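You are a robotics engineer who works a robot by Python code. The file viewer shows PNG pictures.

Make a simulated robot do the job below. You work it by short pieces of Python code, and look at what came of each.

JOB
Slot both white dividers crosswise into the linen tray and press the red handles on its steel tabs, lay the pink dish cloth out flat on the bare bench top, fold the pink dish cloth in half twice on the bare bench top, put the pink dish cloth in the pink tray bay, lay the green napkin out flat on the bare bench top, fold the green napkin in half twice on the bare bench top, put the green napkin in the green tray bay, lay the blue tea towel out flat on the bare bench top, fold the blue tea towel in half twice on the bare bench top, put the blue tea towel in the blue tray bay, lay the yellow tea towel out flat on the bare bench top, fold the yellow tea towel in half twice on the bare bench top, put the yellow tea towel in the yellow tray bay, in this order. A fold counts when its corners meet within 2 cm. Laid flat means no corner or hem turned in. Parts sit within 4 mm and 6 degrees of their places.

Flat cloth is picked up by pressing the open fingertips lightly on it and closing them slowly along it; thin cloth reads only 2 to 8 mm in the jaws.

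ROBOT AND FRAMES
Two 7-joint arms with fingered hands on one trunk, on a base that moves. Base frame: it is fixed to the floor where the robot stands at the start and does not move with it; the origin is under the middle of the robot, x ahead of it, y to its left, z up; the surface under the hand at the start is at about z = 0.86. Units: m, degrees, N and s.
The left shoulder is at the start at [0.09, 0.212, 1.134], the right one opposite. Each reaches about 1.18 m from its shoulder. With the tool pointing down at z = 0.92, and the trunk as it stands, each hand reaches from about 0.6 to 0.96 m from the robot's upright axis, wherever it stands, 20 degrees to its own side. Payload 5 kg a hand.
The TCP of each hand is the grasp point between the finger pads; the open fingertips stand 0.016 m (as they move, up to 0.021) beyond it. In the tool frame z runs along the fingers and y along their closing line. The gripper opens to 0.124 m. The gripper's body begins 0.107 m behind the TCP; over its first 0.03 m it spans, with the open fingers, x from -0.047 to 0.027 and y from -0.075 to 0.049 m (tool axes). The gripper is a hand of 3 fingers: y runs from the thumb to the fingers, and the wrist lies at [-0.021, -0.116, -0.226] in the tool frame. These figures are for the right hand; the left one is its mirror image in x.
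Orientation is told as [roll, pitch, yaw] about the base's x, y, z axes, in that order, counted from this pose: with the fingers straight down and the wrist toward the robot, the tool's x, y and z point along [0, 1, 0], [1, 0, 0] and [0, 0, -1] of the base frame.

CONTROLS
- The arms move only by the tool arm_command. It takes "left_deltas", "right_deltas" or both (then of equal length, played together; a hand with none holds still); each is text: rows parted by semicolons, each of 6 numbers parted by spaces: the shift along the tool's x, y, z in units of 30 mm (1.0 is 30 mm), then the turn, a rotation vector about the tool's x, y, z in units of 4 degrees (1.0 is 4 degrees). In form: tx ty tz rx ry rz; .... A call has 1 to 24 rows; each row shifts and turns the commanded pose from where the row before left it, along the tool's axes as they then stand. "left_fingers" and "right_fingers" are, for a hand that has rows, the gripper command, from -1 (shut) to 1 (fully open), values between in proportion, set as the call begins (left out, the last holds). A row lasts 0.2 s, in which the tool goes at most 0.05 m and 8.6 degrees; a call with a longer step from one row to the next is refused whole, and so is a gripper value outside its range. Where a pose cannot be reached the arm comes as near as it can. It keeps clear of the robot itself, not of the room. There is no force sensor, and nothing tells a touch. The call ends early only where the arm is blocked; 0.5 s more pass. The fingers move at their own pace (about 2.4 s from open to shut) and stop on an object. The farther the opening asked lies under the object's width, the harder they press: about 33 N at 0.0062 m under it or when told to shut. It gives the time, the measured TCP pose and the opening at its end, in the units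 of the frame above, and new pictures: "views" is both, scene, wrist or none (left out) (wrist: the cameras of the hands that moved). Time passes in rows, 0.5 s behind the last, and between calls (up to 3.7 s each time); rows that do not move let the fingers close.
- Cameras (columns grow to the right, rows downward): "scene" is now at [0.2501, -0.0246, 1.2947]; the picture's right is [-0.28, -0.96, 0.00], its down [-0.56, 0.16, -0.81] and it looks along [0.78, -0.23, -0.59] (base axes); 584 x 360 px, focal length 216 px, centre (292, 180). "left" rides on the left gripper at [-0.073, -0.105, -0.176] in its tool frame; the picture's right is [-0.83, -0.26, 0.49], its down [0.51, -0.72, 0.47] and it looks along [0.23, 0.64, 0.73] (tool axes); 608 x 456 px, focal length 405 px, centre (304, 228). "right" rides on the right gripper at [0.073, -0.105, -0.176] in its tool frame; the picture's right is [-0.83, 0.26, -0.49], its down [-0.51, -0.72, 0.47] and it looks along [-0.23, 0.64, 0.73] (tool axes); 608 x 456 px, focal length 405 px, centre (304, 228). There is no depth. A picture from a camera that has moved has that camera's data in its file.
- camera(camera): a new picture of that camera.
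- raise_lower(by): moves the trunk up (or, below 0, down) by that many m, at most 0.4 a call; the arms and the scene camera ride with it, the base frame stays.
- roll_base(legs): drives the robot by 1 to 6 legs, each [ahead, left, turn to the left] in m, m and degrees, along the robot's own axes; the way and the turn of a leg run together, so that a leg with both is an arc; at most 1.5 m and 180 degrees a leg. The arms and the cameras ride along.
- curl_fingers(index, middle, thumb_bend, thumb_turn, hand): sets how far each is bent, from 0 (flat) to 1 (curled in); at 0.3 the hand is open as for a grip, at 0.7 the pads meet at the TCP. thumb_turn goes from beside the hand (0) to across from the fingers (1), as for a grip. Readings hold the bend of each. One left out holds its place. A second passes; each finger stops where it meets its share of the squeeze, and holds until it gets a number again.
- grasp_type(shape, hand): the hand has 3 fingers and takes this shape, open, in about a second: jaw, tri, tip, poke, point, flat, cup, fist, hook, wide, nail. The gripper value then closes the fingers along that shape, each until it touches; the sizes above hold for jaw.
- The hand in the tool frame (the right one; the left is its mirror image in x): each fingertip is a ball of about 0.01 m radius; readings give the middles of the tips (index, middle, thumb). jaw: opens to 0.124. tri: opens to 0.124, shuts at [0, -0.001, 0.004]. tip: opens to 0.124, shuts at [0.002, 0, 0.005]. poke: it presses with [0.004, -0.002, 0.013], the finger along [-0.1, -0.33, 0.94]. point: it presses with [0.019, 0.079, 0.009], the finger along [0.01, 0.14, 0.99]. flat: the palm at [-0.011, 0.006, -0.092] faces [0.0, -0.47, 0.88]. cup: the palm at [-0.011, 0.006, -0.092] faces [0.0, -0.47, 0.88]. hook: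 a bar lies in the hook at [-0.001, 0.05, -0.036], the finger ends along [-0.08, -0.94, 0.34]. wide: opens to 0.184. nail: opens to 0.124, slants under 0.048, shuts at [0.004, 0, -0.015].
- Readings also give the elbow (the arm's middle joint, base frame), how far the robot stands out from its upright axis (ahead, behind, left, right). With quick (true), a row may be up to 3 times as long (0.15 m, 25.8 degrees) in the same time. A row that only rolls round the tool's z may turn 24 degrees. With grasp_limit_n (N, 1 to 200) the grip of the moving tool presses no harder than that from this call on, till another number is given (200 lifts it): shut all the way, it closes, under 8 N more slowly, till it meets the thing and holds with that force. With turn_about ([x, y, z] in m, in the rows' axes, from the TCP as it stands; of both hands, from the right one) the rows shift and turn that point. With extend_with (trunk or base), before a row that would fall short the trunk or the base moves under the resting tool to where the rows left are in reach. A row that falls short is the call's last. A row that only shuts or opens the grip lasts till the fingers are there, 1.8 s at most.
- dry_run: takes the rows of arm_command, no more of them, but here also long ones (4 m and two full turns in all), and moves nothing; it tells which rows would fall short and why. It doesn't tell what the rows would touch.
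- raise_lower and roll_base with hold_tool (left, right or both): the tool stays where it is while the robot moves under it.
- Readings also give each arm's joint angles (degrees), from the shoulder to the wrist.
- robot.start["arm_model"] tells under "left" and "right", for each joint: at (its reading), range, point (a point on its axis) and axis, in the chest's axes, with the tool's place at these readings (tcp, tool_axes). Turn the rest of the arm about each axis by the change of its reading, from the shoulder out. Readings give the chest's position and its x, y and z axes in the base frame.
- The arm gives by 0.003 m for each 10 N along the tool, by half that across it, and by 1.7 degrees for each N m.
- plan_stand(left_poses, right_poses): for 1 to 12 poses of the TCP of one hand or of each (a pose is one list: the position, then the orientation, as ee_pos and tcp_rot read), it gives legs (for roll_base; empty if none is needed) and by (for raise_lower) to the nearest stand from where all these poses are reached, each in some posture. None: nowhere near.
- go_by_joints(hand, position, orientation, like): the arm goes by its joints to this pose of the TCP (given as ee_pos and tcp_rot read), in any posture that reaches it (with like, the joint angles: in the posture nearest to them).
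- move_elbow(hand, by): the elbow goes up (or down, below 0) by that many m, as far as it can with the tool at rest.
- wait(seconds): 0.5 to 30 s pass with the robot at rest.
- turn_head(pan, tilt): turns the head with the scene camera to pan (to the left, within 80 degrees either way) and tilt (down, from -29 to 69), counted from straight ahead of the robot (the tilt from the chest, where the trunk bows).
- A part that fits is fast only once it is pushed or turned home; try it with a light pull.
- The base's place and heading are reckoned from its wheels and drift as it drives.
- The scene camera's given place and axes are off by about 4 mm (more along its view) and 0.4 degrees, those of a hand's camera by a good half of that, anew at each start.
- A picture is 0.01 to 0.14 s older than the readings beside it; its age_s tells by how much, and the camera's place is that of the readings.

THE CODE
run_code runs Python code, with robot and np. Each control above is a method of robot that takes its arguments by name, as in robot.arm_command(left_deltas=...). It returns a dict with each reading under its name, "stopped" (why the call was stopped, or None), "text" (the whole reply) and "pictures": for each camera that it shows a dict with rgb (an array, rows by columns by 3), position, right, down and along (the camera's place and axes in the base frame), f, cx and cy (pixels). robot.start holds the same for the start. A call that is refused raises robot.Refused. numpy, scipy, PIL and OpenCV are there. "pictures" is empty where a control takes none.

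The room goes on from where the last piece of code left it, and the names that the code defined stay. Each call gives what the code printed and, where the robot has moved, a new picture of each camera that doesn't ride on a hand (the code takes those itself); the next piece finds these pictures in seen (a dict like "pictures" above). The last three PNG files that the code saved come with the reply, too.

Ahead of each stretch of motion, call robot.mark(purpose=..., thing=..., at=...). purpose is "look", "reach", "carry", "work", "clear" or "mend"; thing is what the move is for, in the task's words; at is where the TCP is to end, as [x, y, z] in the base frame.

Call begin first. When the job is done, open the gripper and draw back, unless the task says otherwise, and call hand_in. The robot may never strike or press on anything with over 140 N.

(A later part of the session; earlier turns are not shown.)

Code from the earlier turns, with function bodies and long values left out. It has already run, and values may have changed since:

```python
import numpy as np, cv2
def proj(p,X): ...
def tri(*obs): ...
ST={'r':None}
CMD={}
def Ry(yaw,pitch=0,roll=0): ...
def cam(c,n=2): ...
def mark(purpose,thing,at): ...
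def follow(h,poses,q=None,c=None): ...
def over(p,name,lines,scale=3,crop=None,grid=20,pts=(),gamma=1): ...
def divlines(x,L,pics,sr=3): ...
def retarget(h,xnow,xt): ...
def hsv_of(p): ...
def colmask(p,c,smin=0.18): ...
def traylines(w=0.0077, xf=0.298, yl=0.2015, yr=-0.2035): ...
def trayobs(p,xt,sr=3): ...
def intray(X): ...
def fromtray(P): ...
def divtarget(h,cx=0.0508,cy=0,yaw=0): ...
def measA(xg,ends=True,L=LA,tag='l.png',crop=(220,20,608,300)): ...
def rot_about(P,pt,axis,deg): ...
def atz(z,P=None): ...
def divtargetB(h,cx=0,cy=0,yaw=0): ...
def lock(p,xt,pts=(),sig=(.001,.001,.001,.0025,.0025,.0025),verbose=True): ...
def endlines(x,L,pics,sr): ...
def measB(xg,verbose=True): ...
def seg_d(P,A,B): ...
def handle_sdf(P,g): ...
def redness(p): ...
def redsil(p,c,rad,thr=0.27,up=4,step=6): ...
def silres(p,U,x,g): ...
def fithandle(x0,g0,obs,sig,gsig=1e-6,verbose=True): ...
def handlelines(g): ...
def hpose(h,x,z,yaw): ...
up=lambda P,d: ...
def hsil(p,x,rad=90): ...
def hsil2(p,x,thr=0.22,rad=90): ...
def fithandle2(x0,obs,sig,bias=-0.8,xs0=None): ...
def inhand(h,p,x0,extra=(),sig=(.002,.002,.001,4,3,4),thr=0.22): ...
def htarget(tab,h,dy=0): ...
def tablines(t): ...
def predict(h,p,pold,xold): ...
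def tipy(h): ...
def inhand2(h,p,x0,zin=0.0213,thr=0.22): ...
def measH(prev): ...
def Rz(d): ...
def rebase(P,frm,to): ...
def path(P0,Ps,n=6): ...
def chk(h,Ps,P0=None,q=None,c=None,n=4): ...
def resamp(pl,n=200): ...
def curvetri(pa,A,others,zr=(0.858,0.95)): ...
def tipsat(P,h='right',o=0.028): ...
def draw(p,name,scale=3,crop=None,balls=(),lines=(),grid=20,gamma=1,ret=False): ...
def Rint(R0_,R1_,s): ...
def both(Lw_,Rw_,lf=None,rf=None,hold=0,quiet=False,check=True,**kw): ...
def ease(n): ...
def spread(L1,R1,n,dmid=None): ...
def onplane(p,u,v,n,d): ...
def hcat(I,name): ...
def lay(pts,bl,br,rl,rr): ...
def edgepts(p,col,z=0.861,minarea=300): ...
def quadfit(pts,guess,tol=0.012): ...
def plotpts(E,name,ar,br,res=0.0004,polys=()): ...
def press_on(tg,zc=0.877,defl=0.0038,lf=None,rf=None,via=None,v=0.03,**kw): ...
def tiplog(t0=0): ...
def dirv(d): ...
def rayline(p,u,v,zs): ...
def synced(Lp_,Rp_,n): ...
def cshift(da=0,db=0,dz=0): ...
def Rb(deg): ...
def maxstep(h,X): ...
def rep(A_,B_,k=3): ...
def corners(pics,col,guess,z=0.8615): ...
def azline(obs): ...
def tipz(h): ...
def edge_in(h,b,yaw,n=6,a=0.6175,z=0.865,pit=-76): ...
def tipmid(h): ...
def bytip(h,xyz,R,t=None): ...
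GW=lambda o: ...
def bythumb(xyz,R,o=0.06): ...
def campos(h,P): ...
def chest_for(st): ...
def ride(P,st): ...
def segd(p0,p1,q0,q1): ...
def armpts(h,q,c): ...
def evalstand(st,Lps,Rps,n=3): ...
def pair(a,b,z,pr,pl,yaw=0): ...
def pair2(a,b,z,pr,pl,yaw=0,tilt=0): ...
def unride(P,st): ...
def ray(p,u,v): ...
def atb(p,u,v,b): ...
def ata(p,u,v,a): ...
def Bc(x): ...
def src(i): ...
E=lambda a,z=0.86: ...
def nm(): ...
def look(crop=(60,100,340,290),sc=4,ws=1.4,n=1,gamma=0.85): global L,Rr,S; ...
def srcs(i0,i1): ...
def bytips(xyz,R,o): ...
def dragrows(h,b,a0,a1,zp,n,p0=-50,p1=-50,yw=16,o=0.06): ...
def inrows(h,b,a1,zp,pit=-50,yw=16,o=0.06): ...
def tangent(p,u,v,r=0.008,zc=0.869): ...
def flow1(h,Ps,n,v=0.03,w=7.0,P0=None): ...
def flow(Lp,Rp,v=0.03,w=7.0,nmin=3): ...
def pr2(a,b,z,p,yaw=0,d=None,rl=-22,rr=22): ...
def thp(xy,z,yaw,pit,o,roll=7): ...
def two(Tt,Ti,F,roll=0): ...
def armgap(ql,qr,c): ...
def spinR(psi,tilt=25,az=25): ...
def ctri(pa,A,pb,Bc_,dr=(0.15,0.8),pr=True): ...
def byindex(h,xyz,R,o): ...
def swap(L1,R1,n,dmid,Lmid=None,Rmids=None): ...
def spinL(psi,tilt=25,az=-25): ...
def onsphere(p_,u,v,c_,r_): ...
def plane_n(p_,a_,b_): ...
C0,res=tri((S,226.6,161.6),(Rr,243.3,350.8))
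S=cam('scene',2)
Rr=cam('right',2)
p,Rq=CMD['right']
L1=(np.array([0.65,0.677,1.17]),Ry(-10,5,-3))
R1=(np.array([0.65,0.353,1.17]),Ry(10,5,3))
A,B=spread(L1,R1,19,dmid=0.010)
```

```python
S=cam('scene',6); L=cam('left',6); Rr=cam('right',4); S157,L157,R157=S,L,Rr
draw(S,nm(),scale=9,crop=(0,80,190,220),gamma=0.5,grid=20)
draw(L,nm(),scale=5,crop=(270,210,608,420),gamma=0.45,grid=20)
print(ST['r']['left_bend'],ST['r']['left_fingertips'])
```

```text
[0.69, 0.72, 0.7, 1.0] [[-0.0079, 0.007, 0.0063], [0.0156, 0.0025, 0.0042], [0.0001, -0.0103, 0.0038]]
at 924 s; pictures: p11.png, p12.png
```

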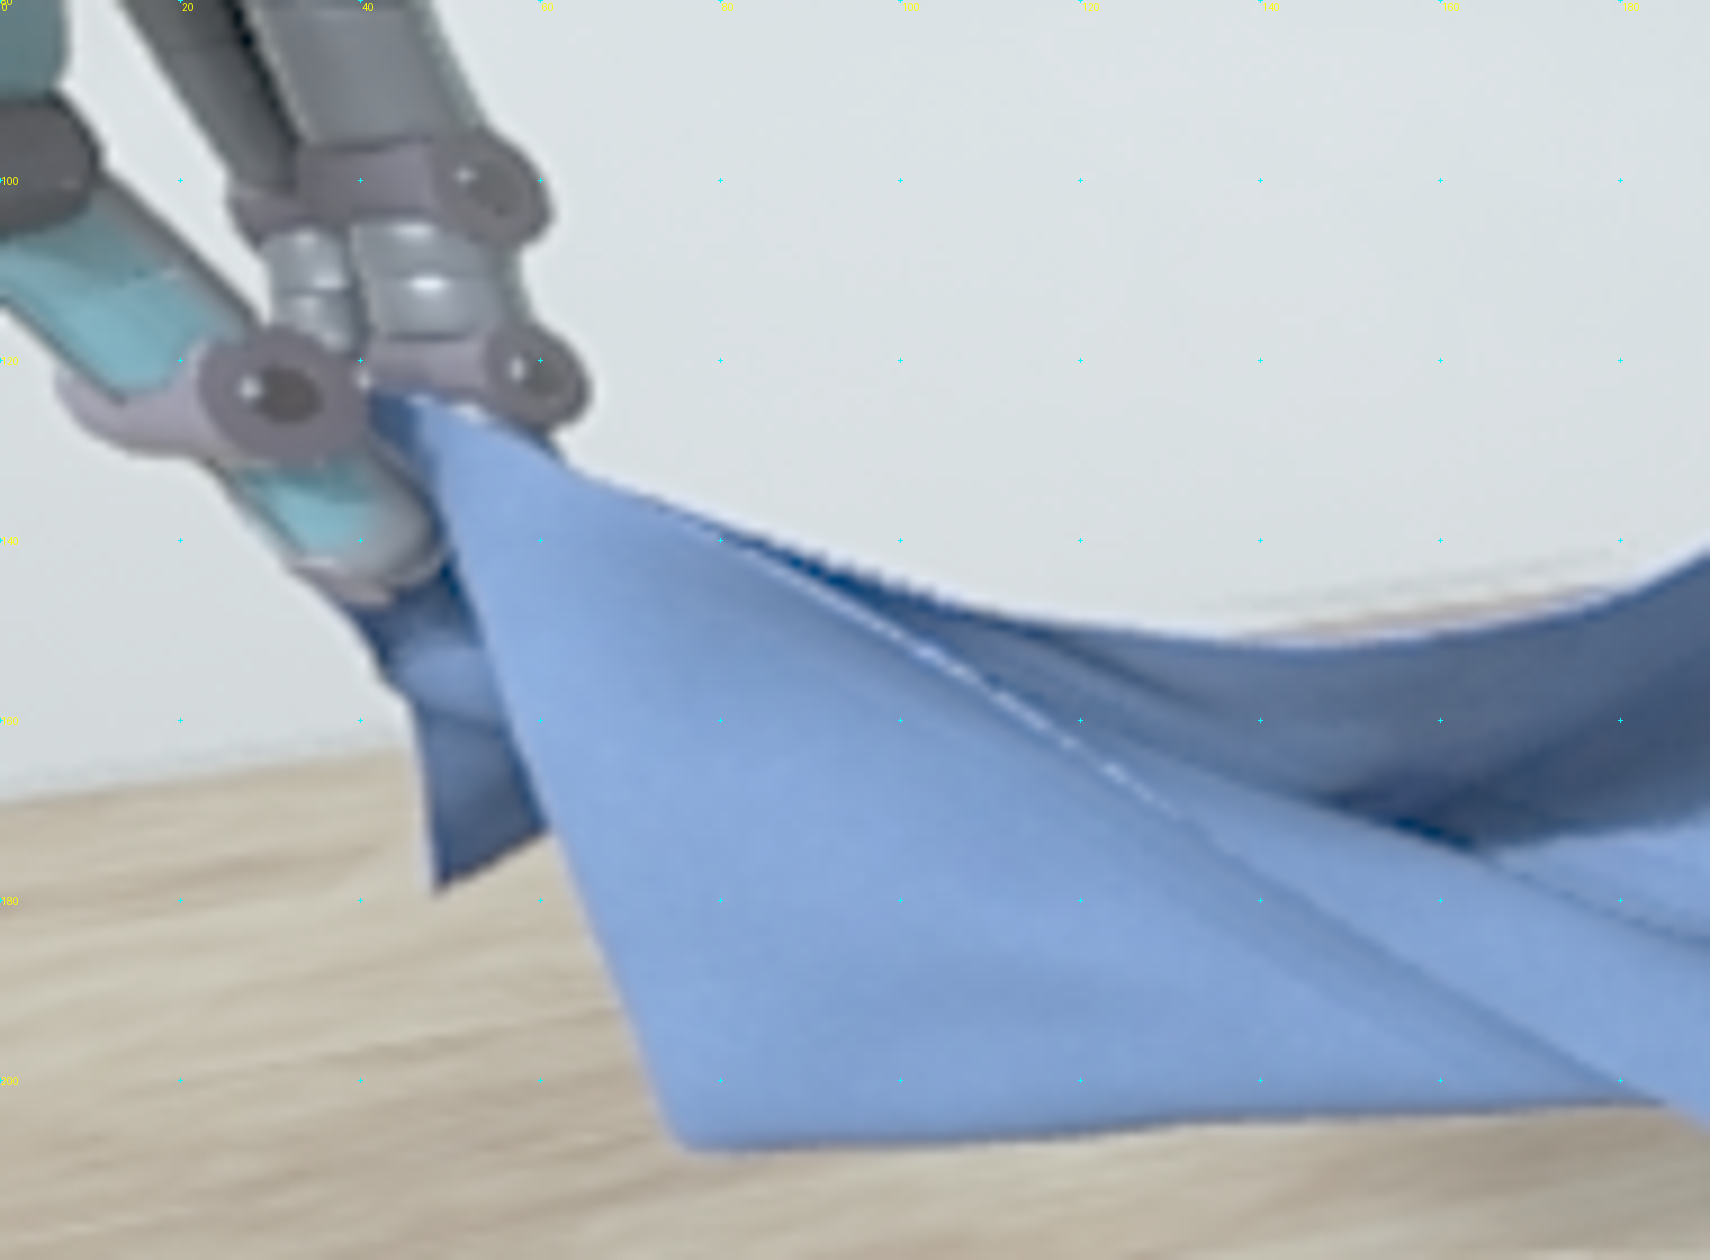

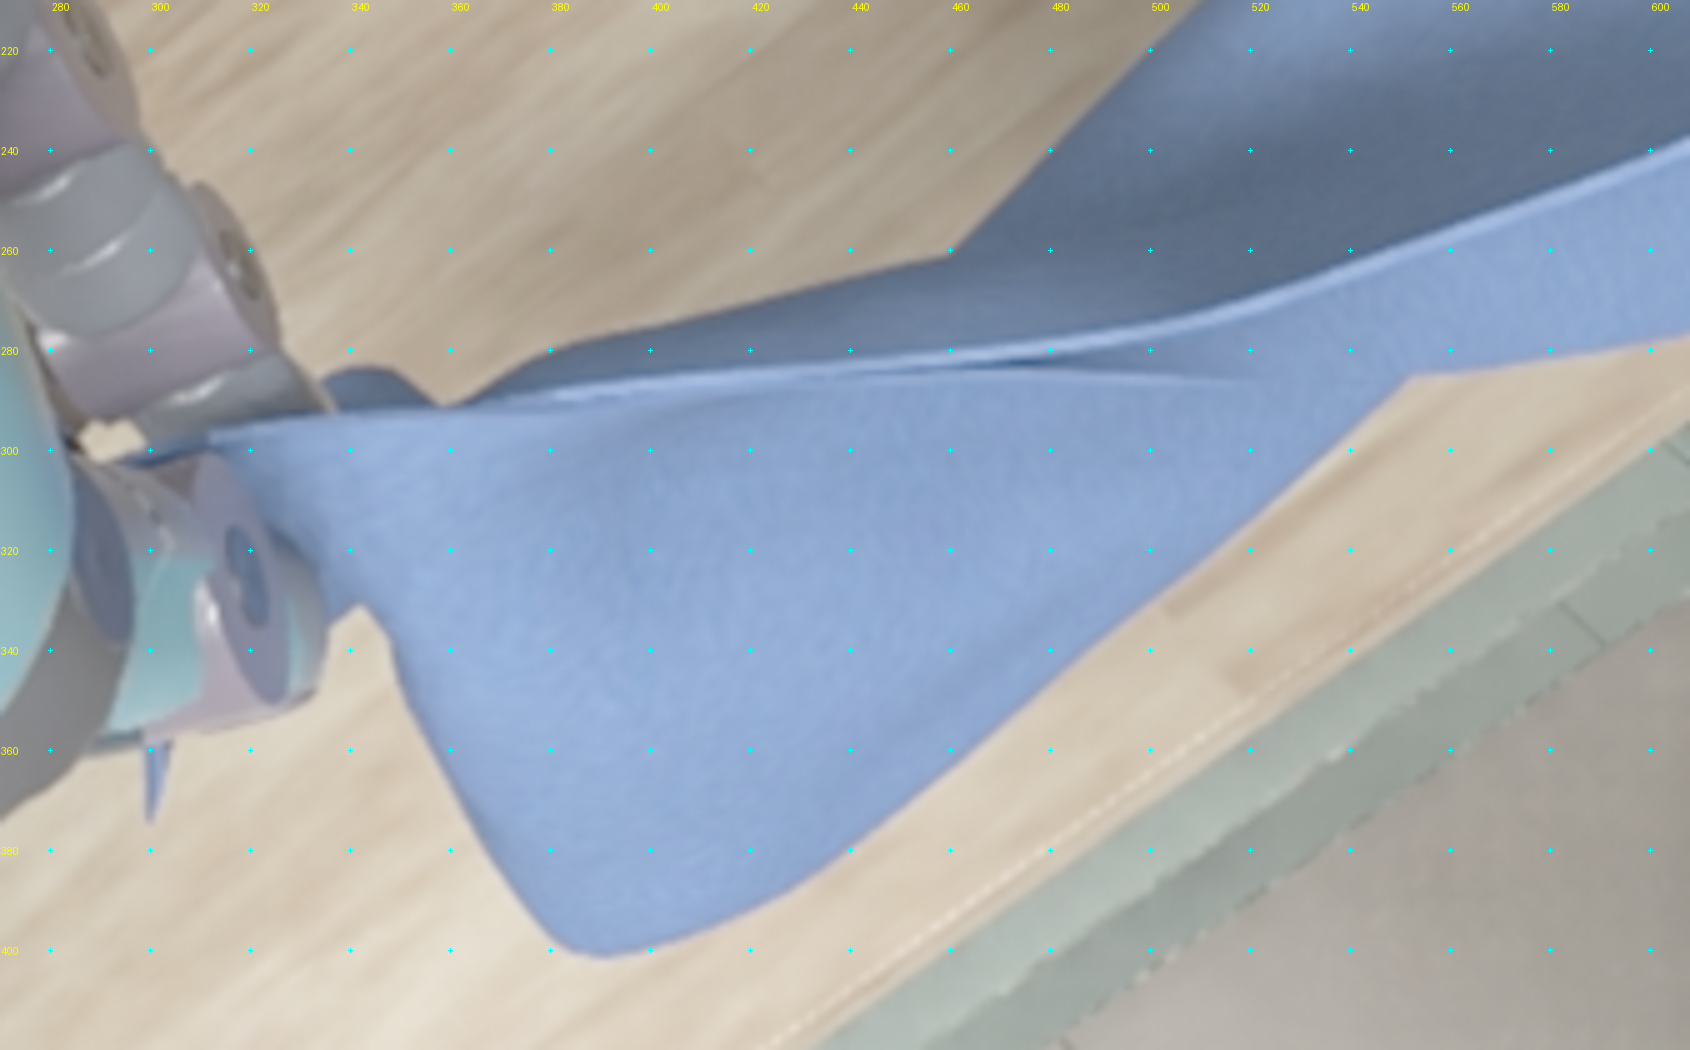

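```python
for R1 in [(np.array([0.73,0.30,1.42]),Ry(10,-6,-20)),(np.array([0.74,0.28,1.41]),Ry(15,-8,-20)),(np.array([0.74,0.30,1.41]),Ry(20,-8,-15))]:
    L1=(np.array([0.725,R1[0][1]+0.045,R1[0][2]-0.34]),Ry(12,-2,-80))
    A,B=spread(L1,R1,17,dmid=0.004); rep(A,B,20)
```

```text
left step (np.float64(0.028), np.float64(5.9)) [[145, 64, -83, 115, 91, -83, 45], [99, 45, -68, 124, 16, -39, 142]] e 0.0001
right step (np.float64(0.022), np.float64(1.9)) [[151, 44, -88, 114, 90, -83, 62], [166, 32, -89, 88, 82, -96, 36]] e 0.0002
left step (np.float64(0.029), np.float64(5.9)) [[145, 64, -83, 115, 91, -83, 45], [98, 43, -68, 123, 14, -40, 143]] e 0.0001
right step (np.float64(0.022), np.float64(2.0)) [[151, 44, -88, 114, 90, -83, 62], [165, 36, -88, 91, 81, -92, 32]] e 0.0002
left step (np.float64(0.028), np.float64(5.9)) [[145, 64, -83, 115, 91, -83, 45], [98, 45, -68, 123, 15, -38, 142]] e 0.0001
right step (np.float64(0.022), np.float64(1.8)) [[151, 44, -88, 114, 90, -83, 62], [163, 36, -85, 90, 85, -88, 30]] e 0.0002
at 924 s; pictures: none, as the robot has not moved
```

```python
R1=(np.array([0.735,0.30,1.42]),Ry(12,-6,-20)); L1=(np.array([0.725,0.345,1.078]),Ry(10,-2,-80))
A,B=spread(L1,R1,17,dmid=0.004)
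mark('mend','blue tea towel',R1[0])
r=both(A,B,hold=1,quiet=True)
S=cam('scene',1); L=cam('left',1)
hcat([draw(S,None,scale=4.5,crop=(170,0,350,200),gamma=0.55,grid=20,ret=True),draw(L,None,scale=2,crop=(160,0,608,456),gamma=0.5,grid=40,ret=True)],nm())
if r is not None:
    r=both([L1]*5,None,lf=GW(0.036))
```

```text
t 931.1 stopped: None base [-0.0145  0.4204 -0.1   ] chest z 1.1442
  left [0.7252 0.3469 1.0785] [-79.9  -2.    9.8] open 0.0367 elb [0.41 0.95 1.  ] q [ 99  45 -66 123  21 -36 138] err [0.2 1.9 0.5]
  right [0.7362 0.2977 1.4233] [-20.   -6.1  11.8] open 0.0 elb [ 0.41 -0.01  1.41] q [ 162   31  -81   86   78 -100   33] err [ 1.2 -2.3  3.3]
at 931 s; pictures: scene, p13.png
```

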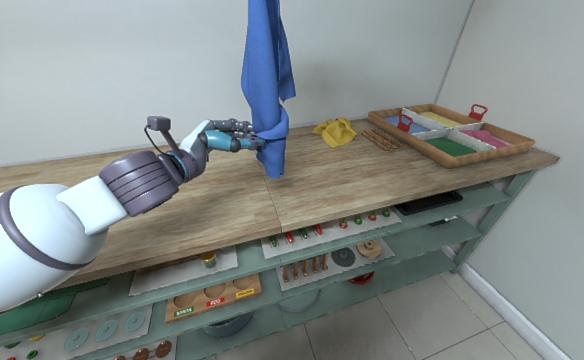

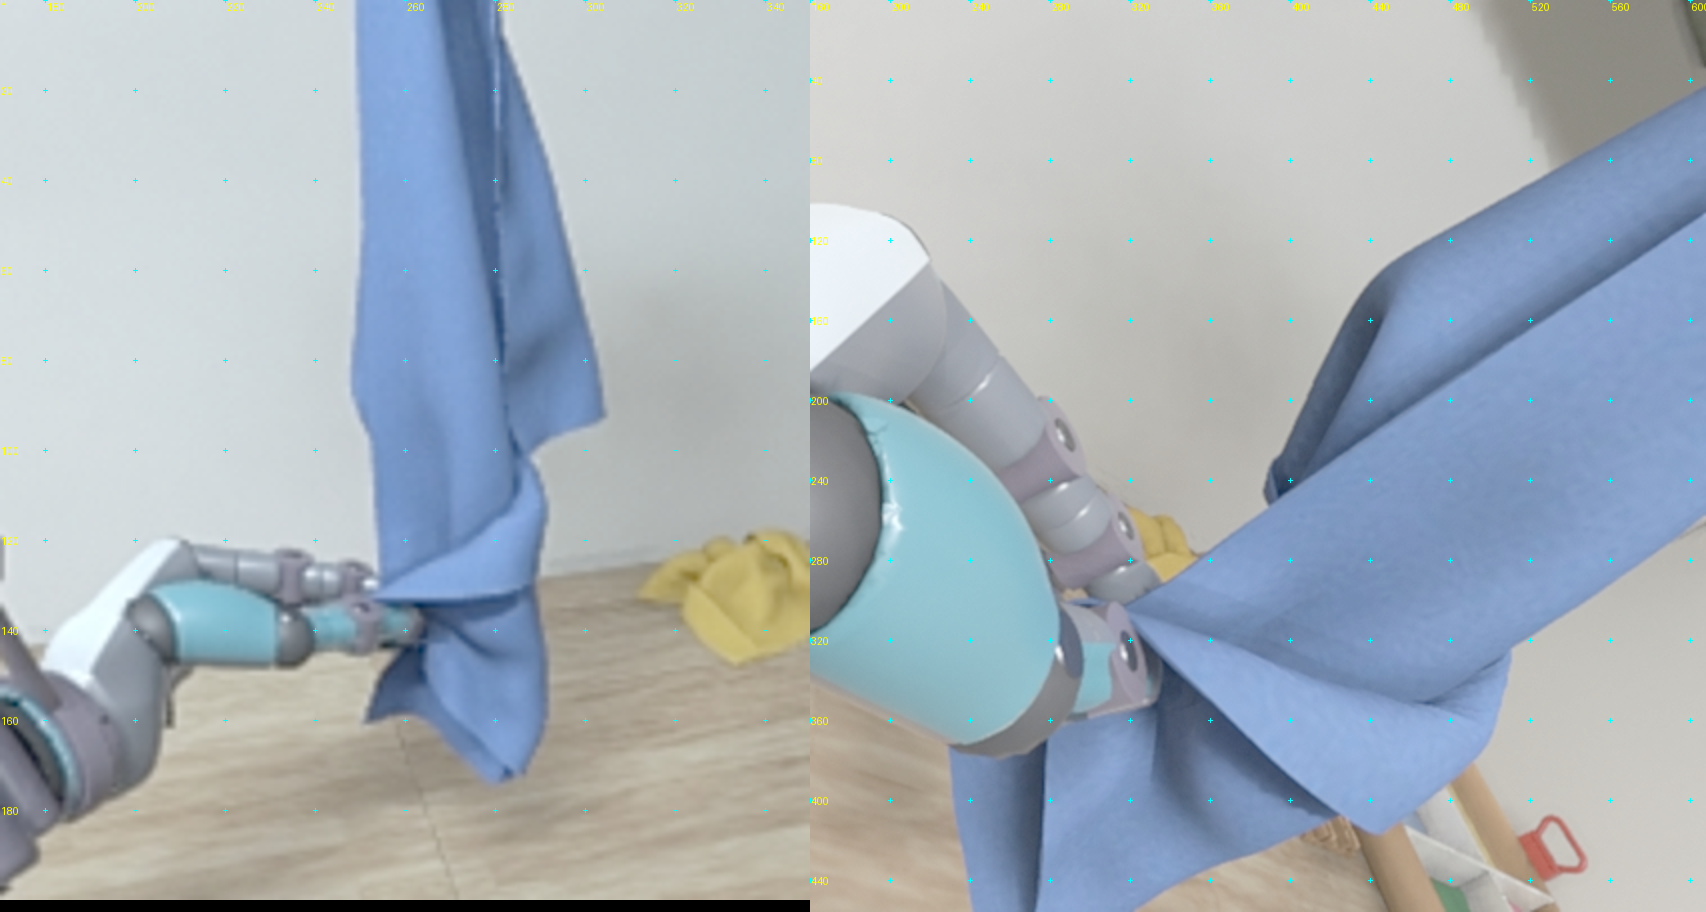

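```python
S=cam('scene',1); L=cam('left',1)
hcat([draw(S,None,scale=4,crop=(170,0,350,230),gamma=0.55,grid=20,ret=True),draw(L,None,scale=2,crop=(100,0,608,456),gamma=0.5,grid=40,ret=True)],nm())
```

```text
at 932 s; pictures: p14.png
```

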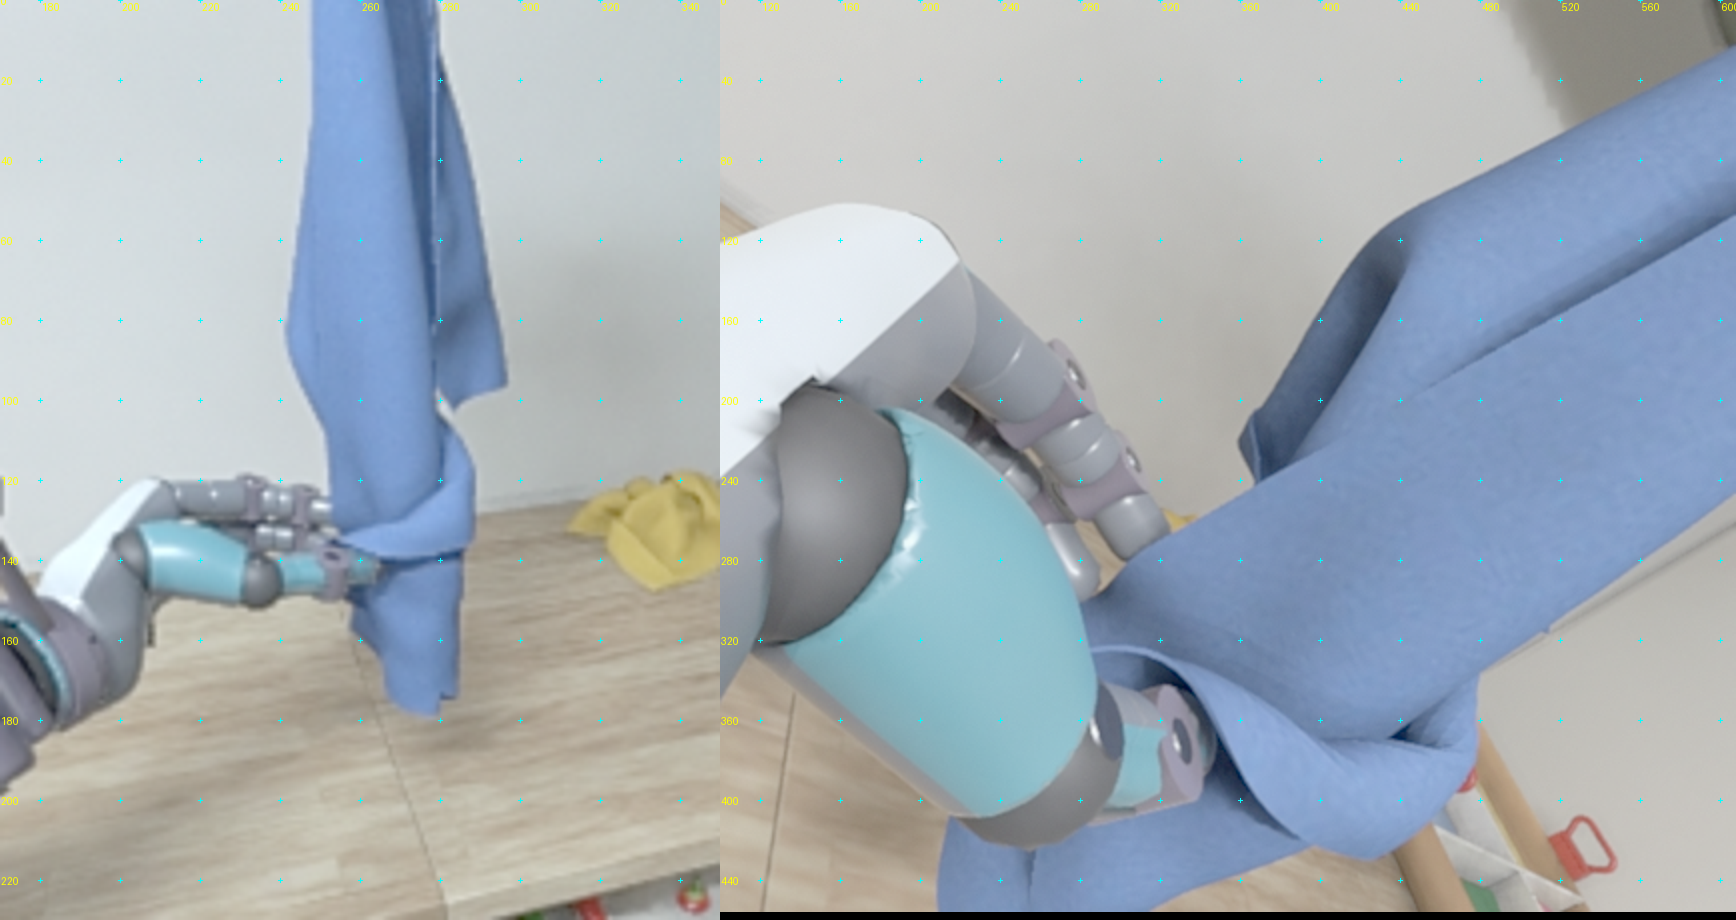

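```python
A,_=flow([(np.array([0.715,0.40,1.07]),Ry(10,-2,-80)),(np.array([0.70,0.455,1.04]),Ry(8,-2,-78))],None,v=0.02)
r=both(A,None,hold=2)
```

```text
t 934.2 stopped: None base [-0.0145  0.4204 -0.1   ] chest z 1.1461
  left [0.6992 0.4562 1.0387] [-78.   -2.1   8.2] open 0.0367 elb [0.32 1.04 1.02] q [ 96  61 -68 126  26 -23 134] err [-0.8  1.2 -1.3]
  right [0.7364 0.2975 1.4232] [-20.   -6.1  11.8] open 0.0 elb [ 0.41 -0.01  1.41] q [ 162   31  -81   86   78 -100   33] err [ 1.4 -2.5  3.2]
at 934 s; pictures: scene
```

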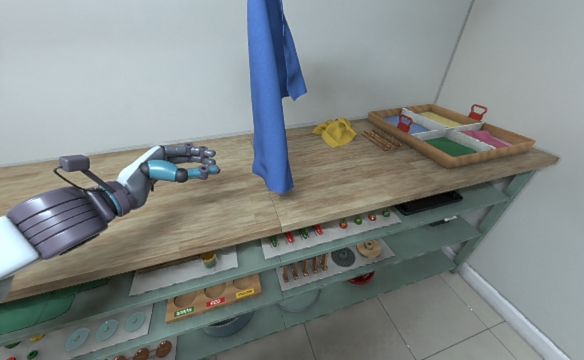

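```python
S=cam('scene',2); L=cam('left',2); Rr=cam('right',1)
hcat([draw(S,None,scale=4,crop=(170,0,350,230),gamma=0.55,grid=20,ret=True),draw(L,None,scale=2,crop=(100,0,608,456),gamma=0.5,grid=40,ret=True)],nm())
draw(Rr,nm(),scale=1.6,gamma=0.5,grid=40)
```

```text
at 939 s; pictures: p15.png, p16.png
```

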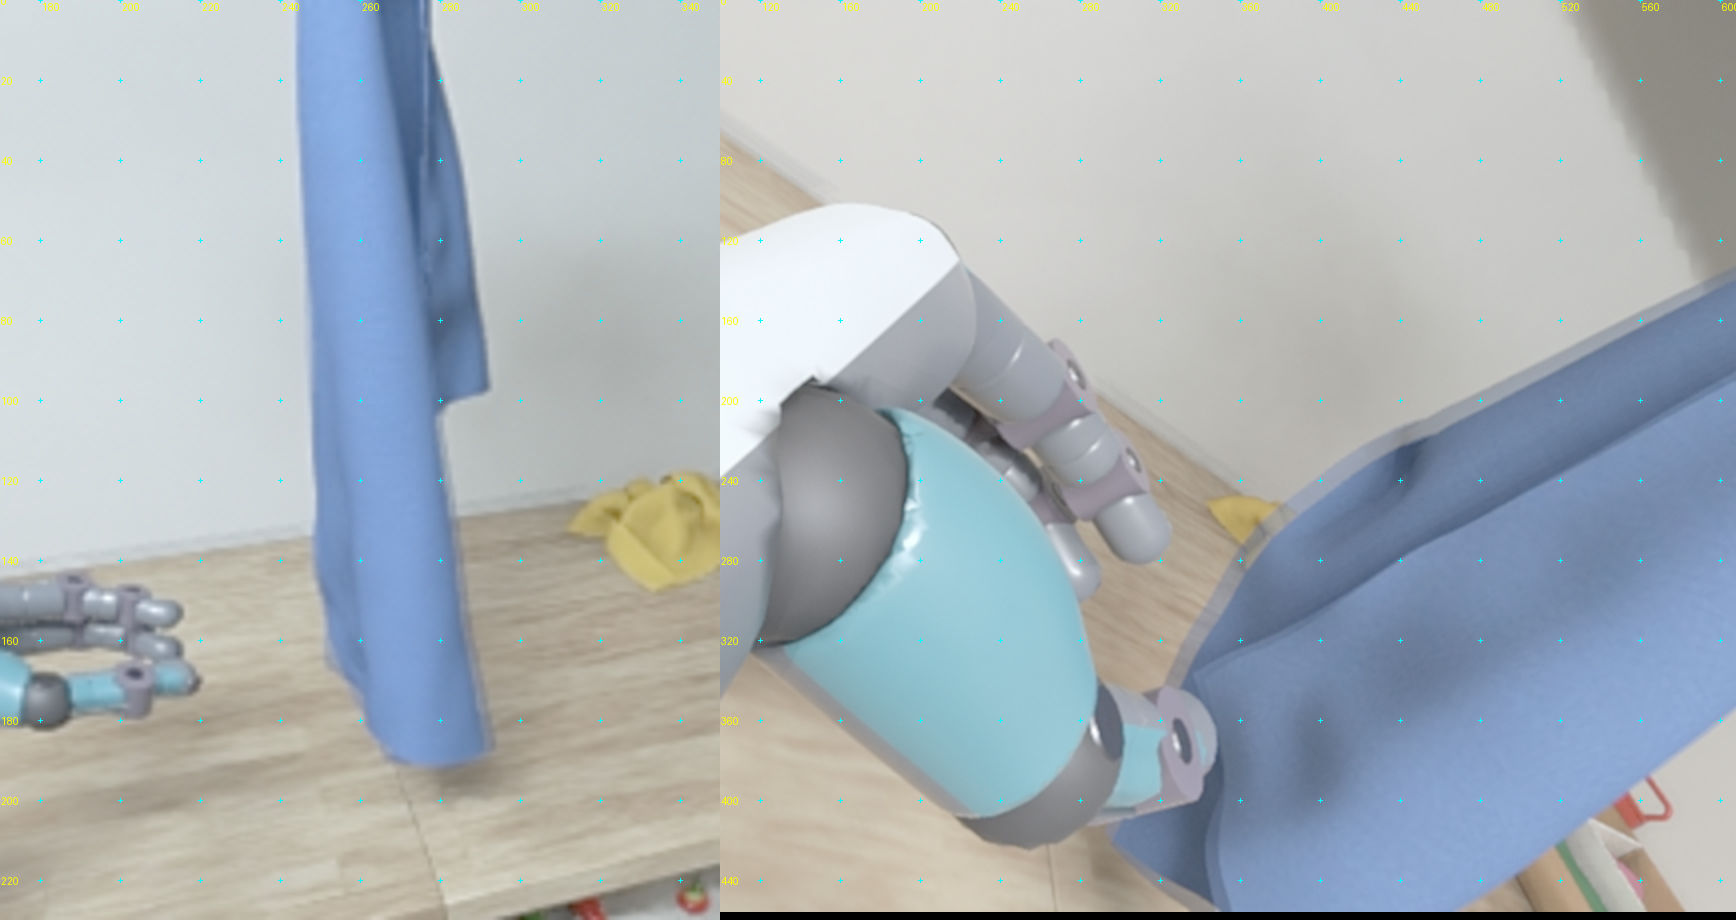

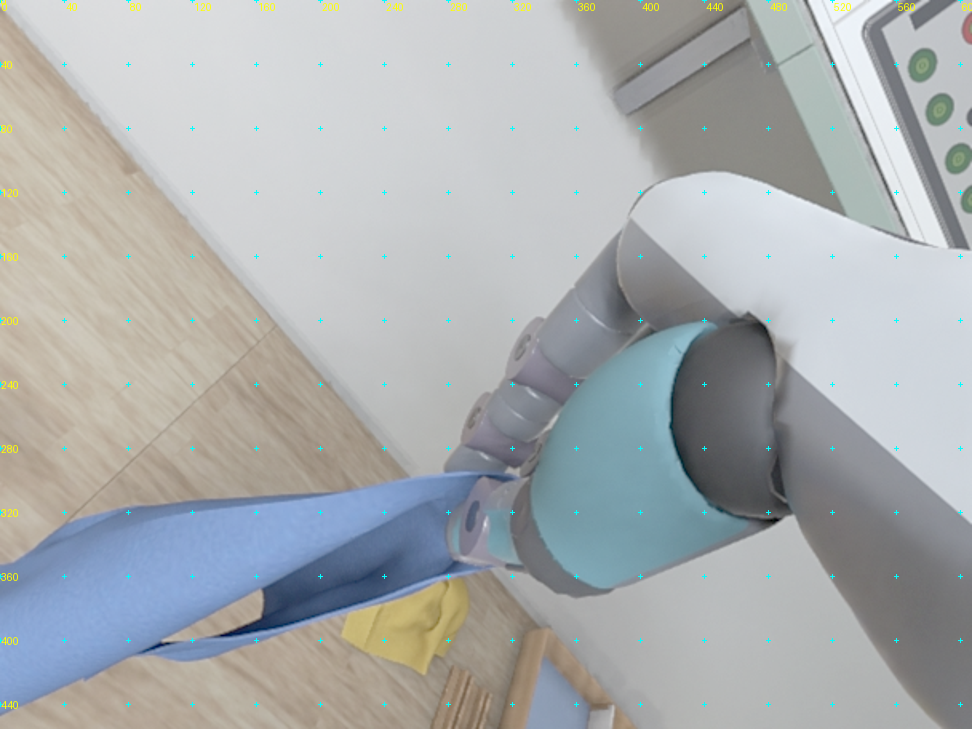

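```python
S=cam('scene',1); L=cam('left',1); S158,L158=S,L
hcat([draw(S,None,scale=4,crop=(220,0,330,230),gamma=0.5,grid=20,ret=True),draw(L,None,scale=2.5,crop=(260,100,608,456),gamma=0.45,grid=40,ret=True)],nm())
pin=np.mean(tipz('right'),0); print(np.round(pin,3))
for u,v in [(292,187),(252,165),(291,97)]: print([np.round(ata(S,u,v,a),3).tolist() for a in (0.68,0.74,0.80)])
for (a_,b_,z_) in ((0.73,0.30,1.41),(0.66,0.30,1.41),(0.66,0.40,1.41),(0.73,0.20,1.41)):
    out=[]
    for psi in (20,50,80,110,140,170):
        best=None
        for pit in (0,10,20,30,40):
            Ps=[(np.array([a_,b_,z_]),Ry(p_,0,-20)) for p_ in np.arange(20,psi+1,30) if p_<=110]+[(np.array([a_,b_,z_]),Ry(psi,pit,-20))]
            o_=follow('right',path(CMD['right'],Ps,3))
            if o_[-1][1]<0.002: best=pit
        out.append(best)
    print((a_,b_,z_),out)
```

```text
[0.739 0.294 1.42 ]
[[0.68, 0.268, 0.939], [0.74, 0.251, 0.89], [0.8, 0.233, 0.841]]
[[0.68, 0.366, 1.027], [0.74, 0.362, 0.99], [0.8, 0.357, 0.954]]
[[0.68, 0.268, 1.174], [0.74, 0.251, 1.157], [0.8, 0.233, 1.14]]
(0.73, 0.3, 1.41) [30, 40, 40, 40, 40, 40]
(0.66, 0.3, 1.41) [30, 40, 40, 40, 40, 40]
(0.66, 0.4, 1.41) [30, 40, 40, 40, 40, 40]
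(0.73, 0.2, 1.41) [30, 40, 40, 40, 40, 40]
at 941 s; pictures: p17.png
```

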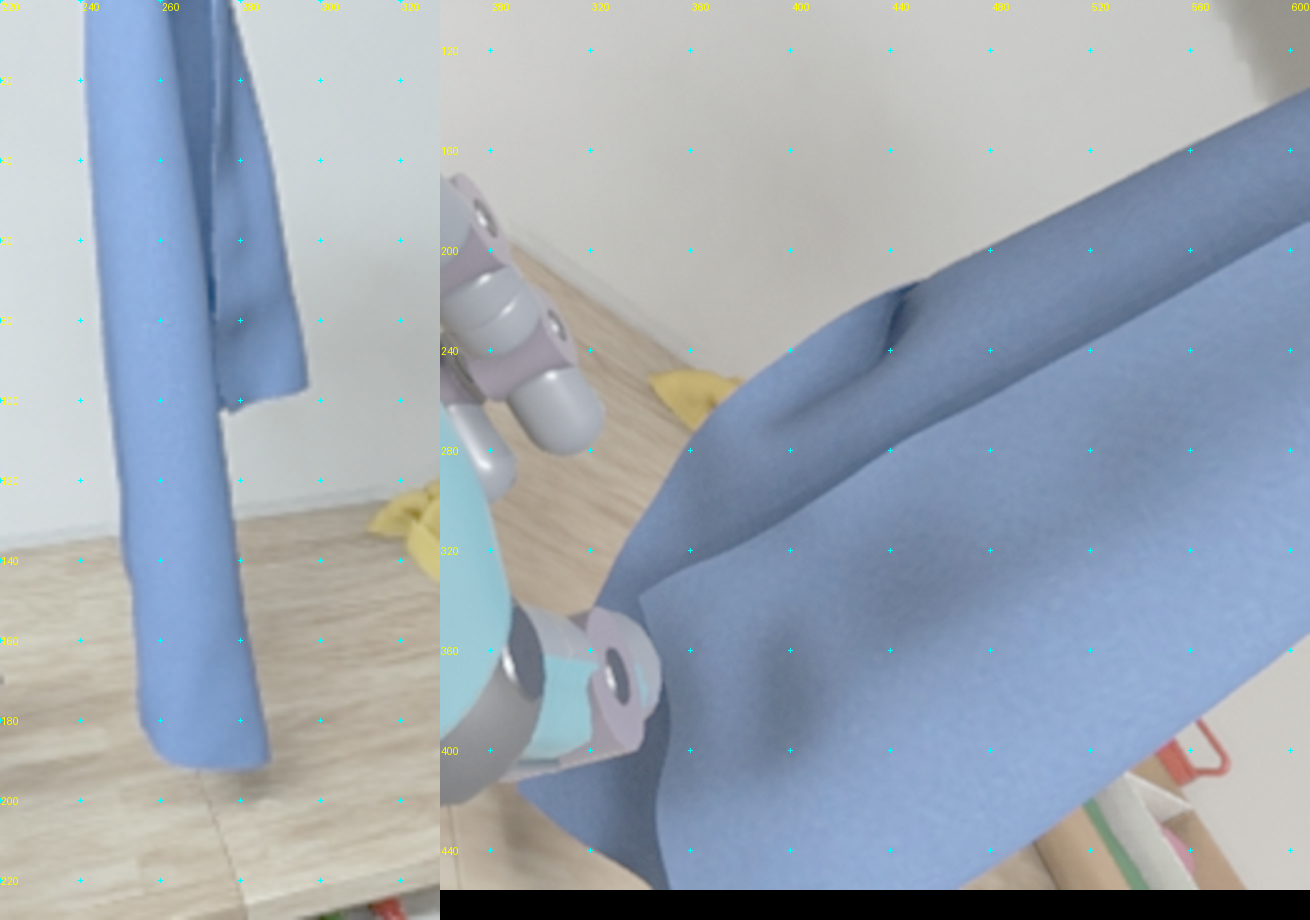

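```python
d_=ray(L,340,338)
for t in np.arange(0.26,0.44,0.02):
    X=L['position']+t*d_; print(round(t,2),np.round(X,3),round(float(np.linalg.norm(X-pin)),3),np.round(proj(S,X)))
Rr=cam('right',4); S=cam('scene',4); L=cam('left',3)
draw(Rr,nm(),scale=5,crop=(0,270,340,456),gamma=0.45,grid=20)
hcat([draw(S,None,scale=9,crop=(235,100,305,205),gamma=0.45,grid=10,ret=True),draw(L,None,scale=4,crop=(280,220,520,456),gamma=0.45,grid=40,ret=True)],nm())
```

```text
0.26 [0.712 0.408 1.026] 0.411 [233. 161.]
0.28 [0.722 0.393 1.017] 0.415 [239. 162.]
0.3 [0.733 0.379 1.008] 0.42 [245. 162.]
0.32 [0.744 0.365 1.   ] 0.426 [250. 162.]
0.34 [0.754 0.35  0.991] 0.433 [255. 162.]
0.36 [0.765 0.336 0.982] 0.441 [260. 162.]
0.38 [0.775 0.321 0.973] 0.449 [265. 162.]
0.4 [0.786 0.307 0.964] 0.458 [269. 162.]
0.42 [0.797 0.292 0.955] 0.468 [273. 162.]
at 941 s; pictures: p18.png, p19.png
```

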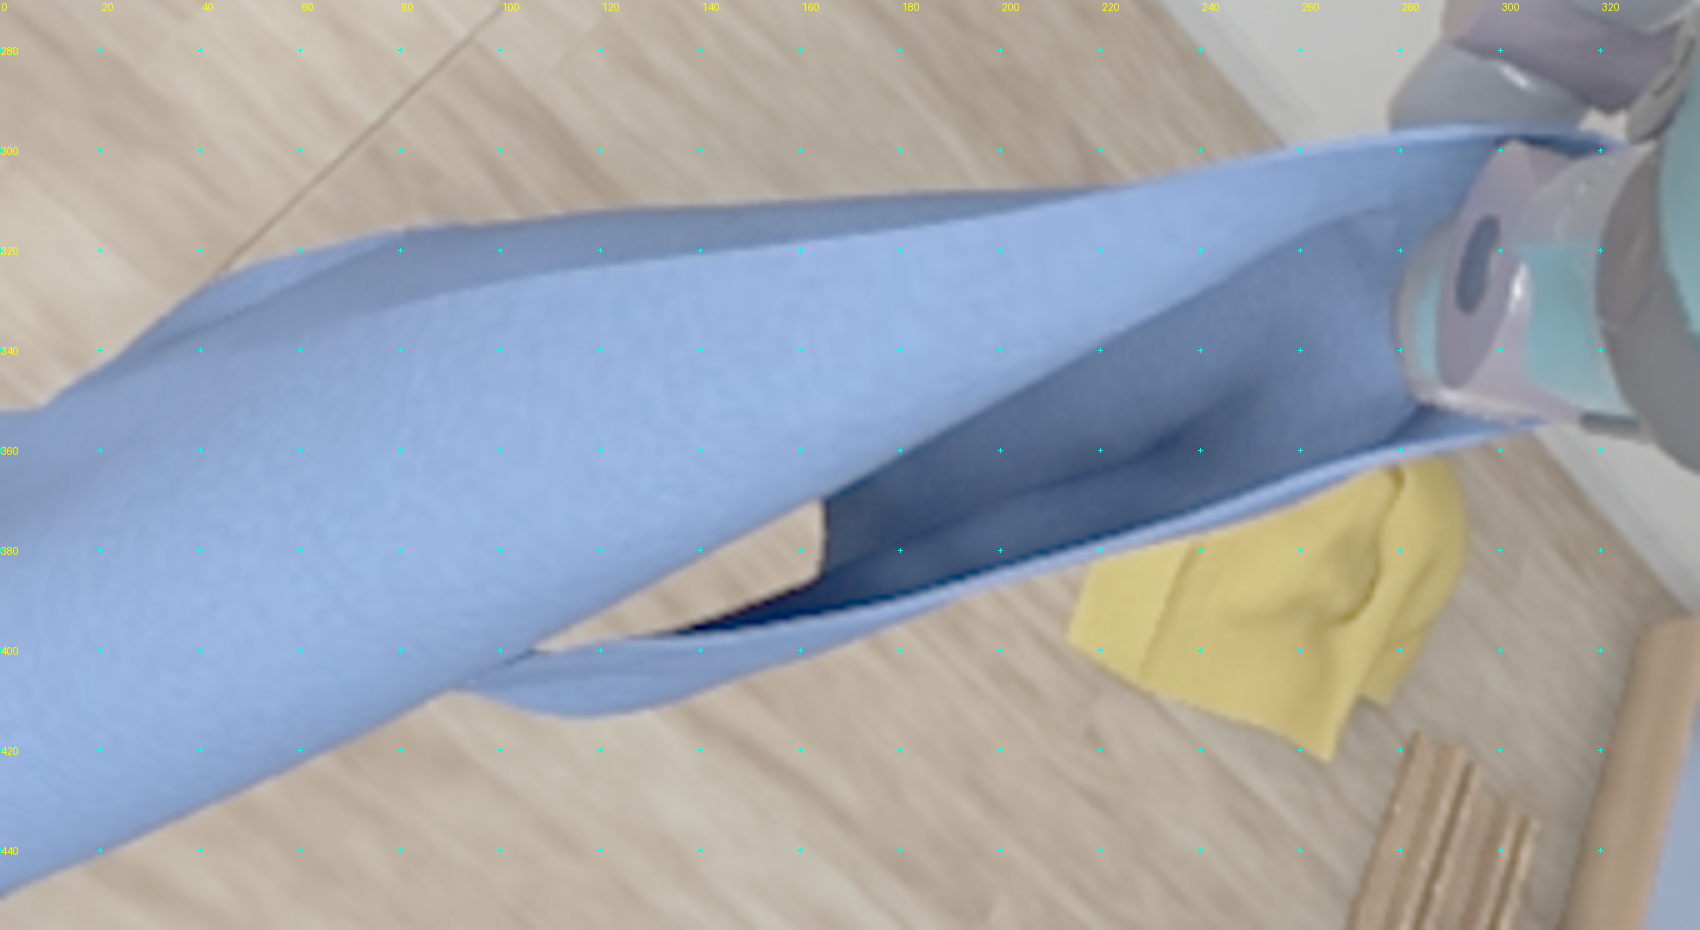

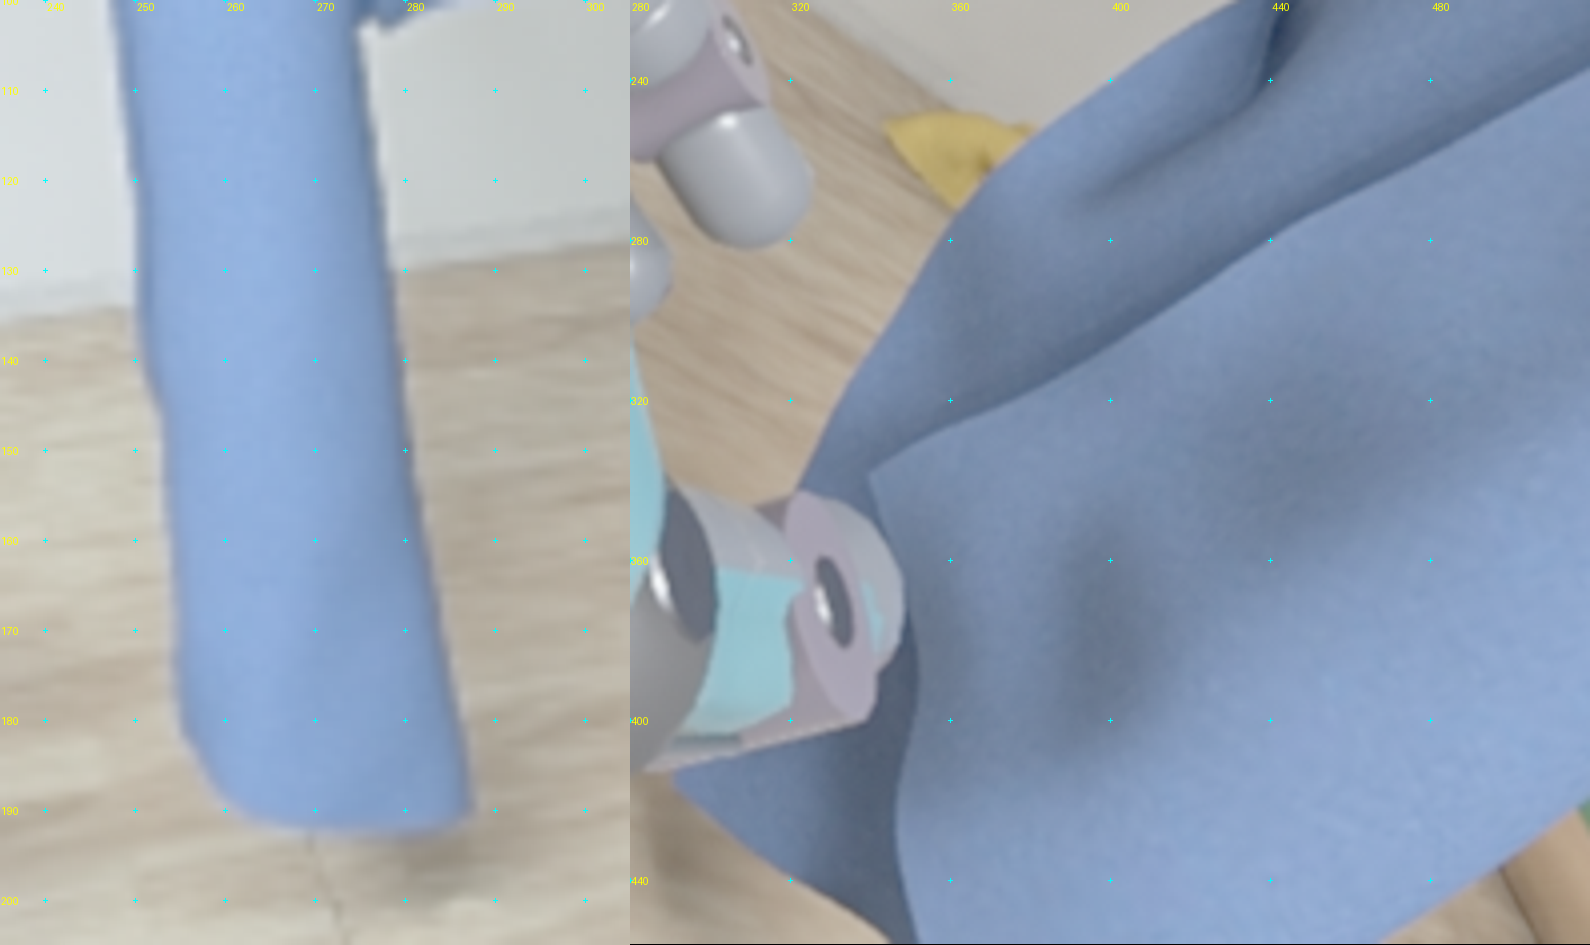

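```python
_,B=flow(None,[(np.array([0.735,0.29,1.445]),Ry(97,-6,-20))],w=6.0); rep(None,B,20)
mark('work','blue tea towel',B[-1][0])
r=both(None,B,hold=3)
```

```text
right step (np.float64(0.002), np.float64(5.9)) [[161, 32, -80, 87, 79, -99, 31], [147, 33, -58, 67, 118, -96, -49]] e 0.0
t 945.0 stopped: None base [-0.0146  0.4203 -0.1   ] chest z 1.1448
  left [0.6991 0.4561 1.0389] [-78.   -2.1   8.2] open 0.0367 elb [0.32 1.03 1.02] q [ 96  61 -68 126  26 -23 134] err [-0.9  1.1 -1.1]
  right [0.7369 0.2886 1.4473] [-20.2  -6.   96.7] open 0.0 elb [ 0.45 -0.02  1.32] q [147  32 -57  66 117 -96 -49] err [ 1.9 -1.4  2.3]
at 945 s; pictures: scene
```

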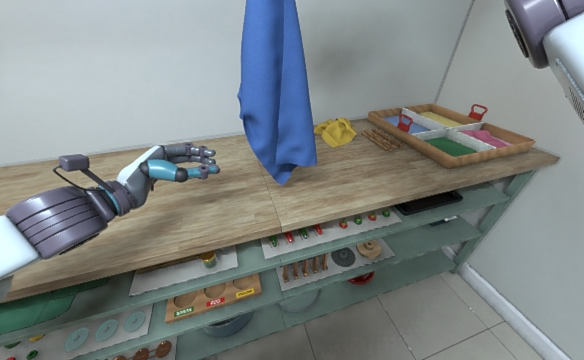

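```python
S=cam('scene',1); L=cam('left',1)
hcat([draw(S,None,scale=5,crop=(200,20,330,210),gamma=0.5,grid=20,ret=True),draw(L,None,scale=3,crop=(260,130,608,456),gamma=0.45,grid=20,ret=True)],nm())
```

```text
at 946 s; pictures: p20.png
```

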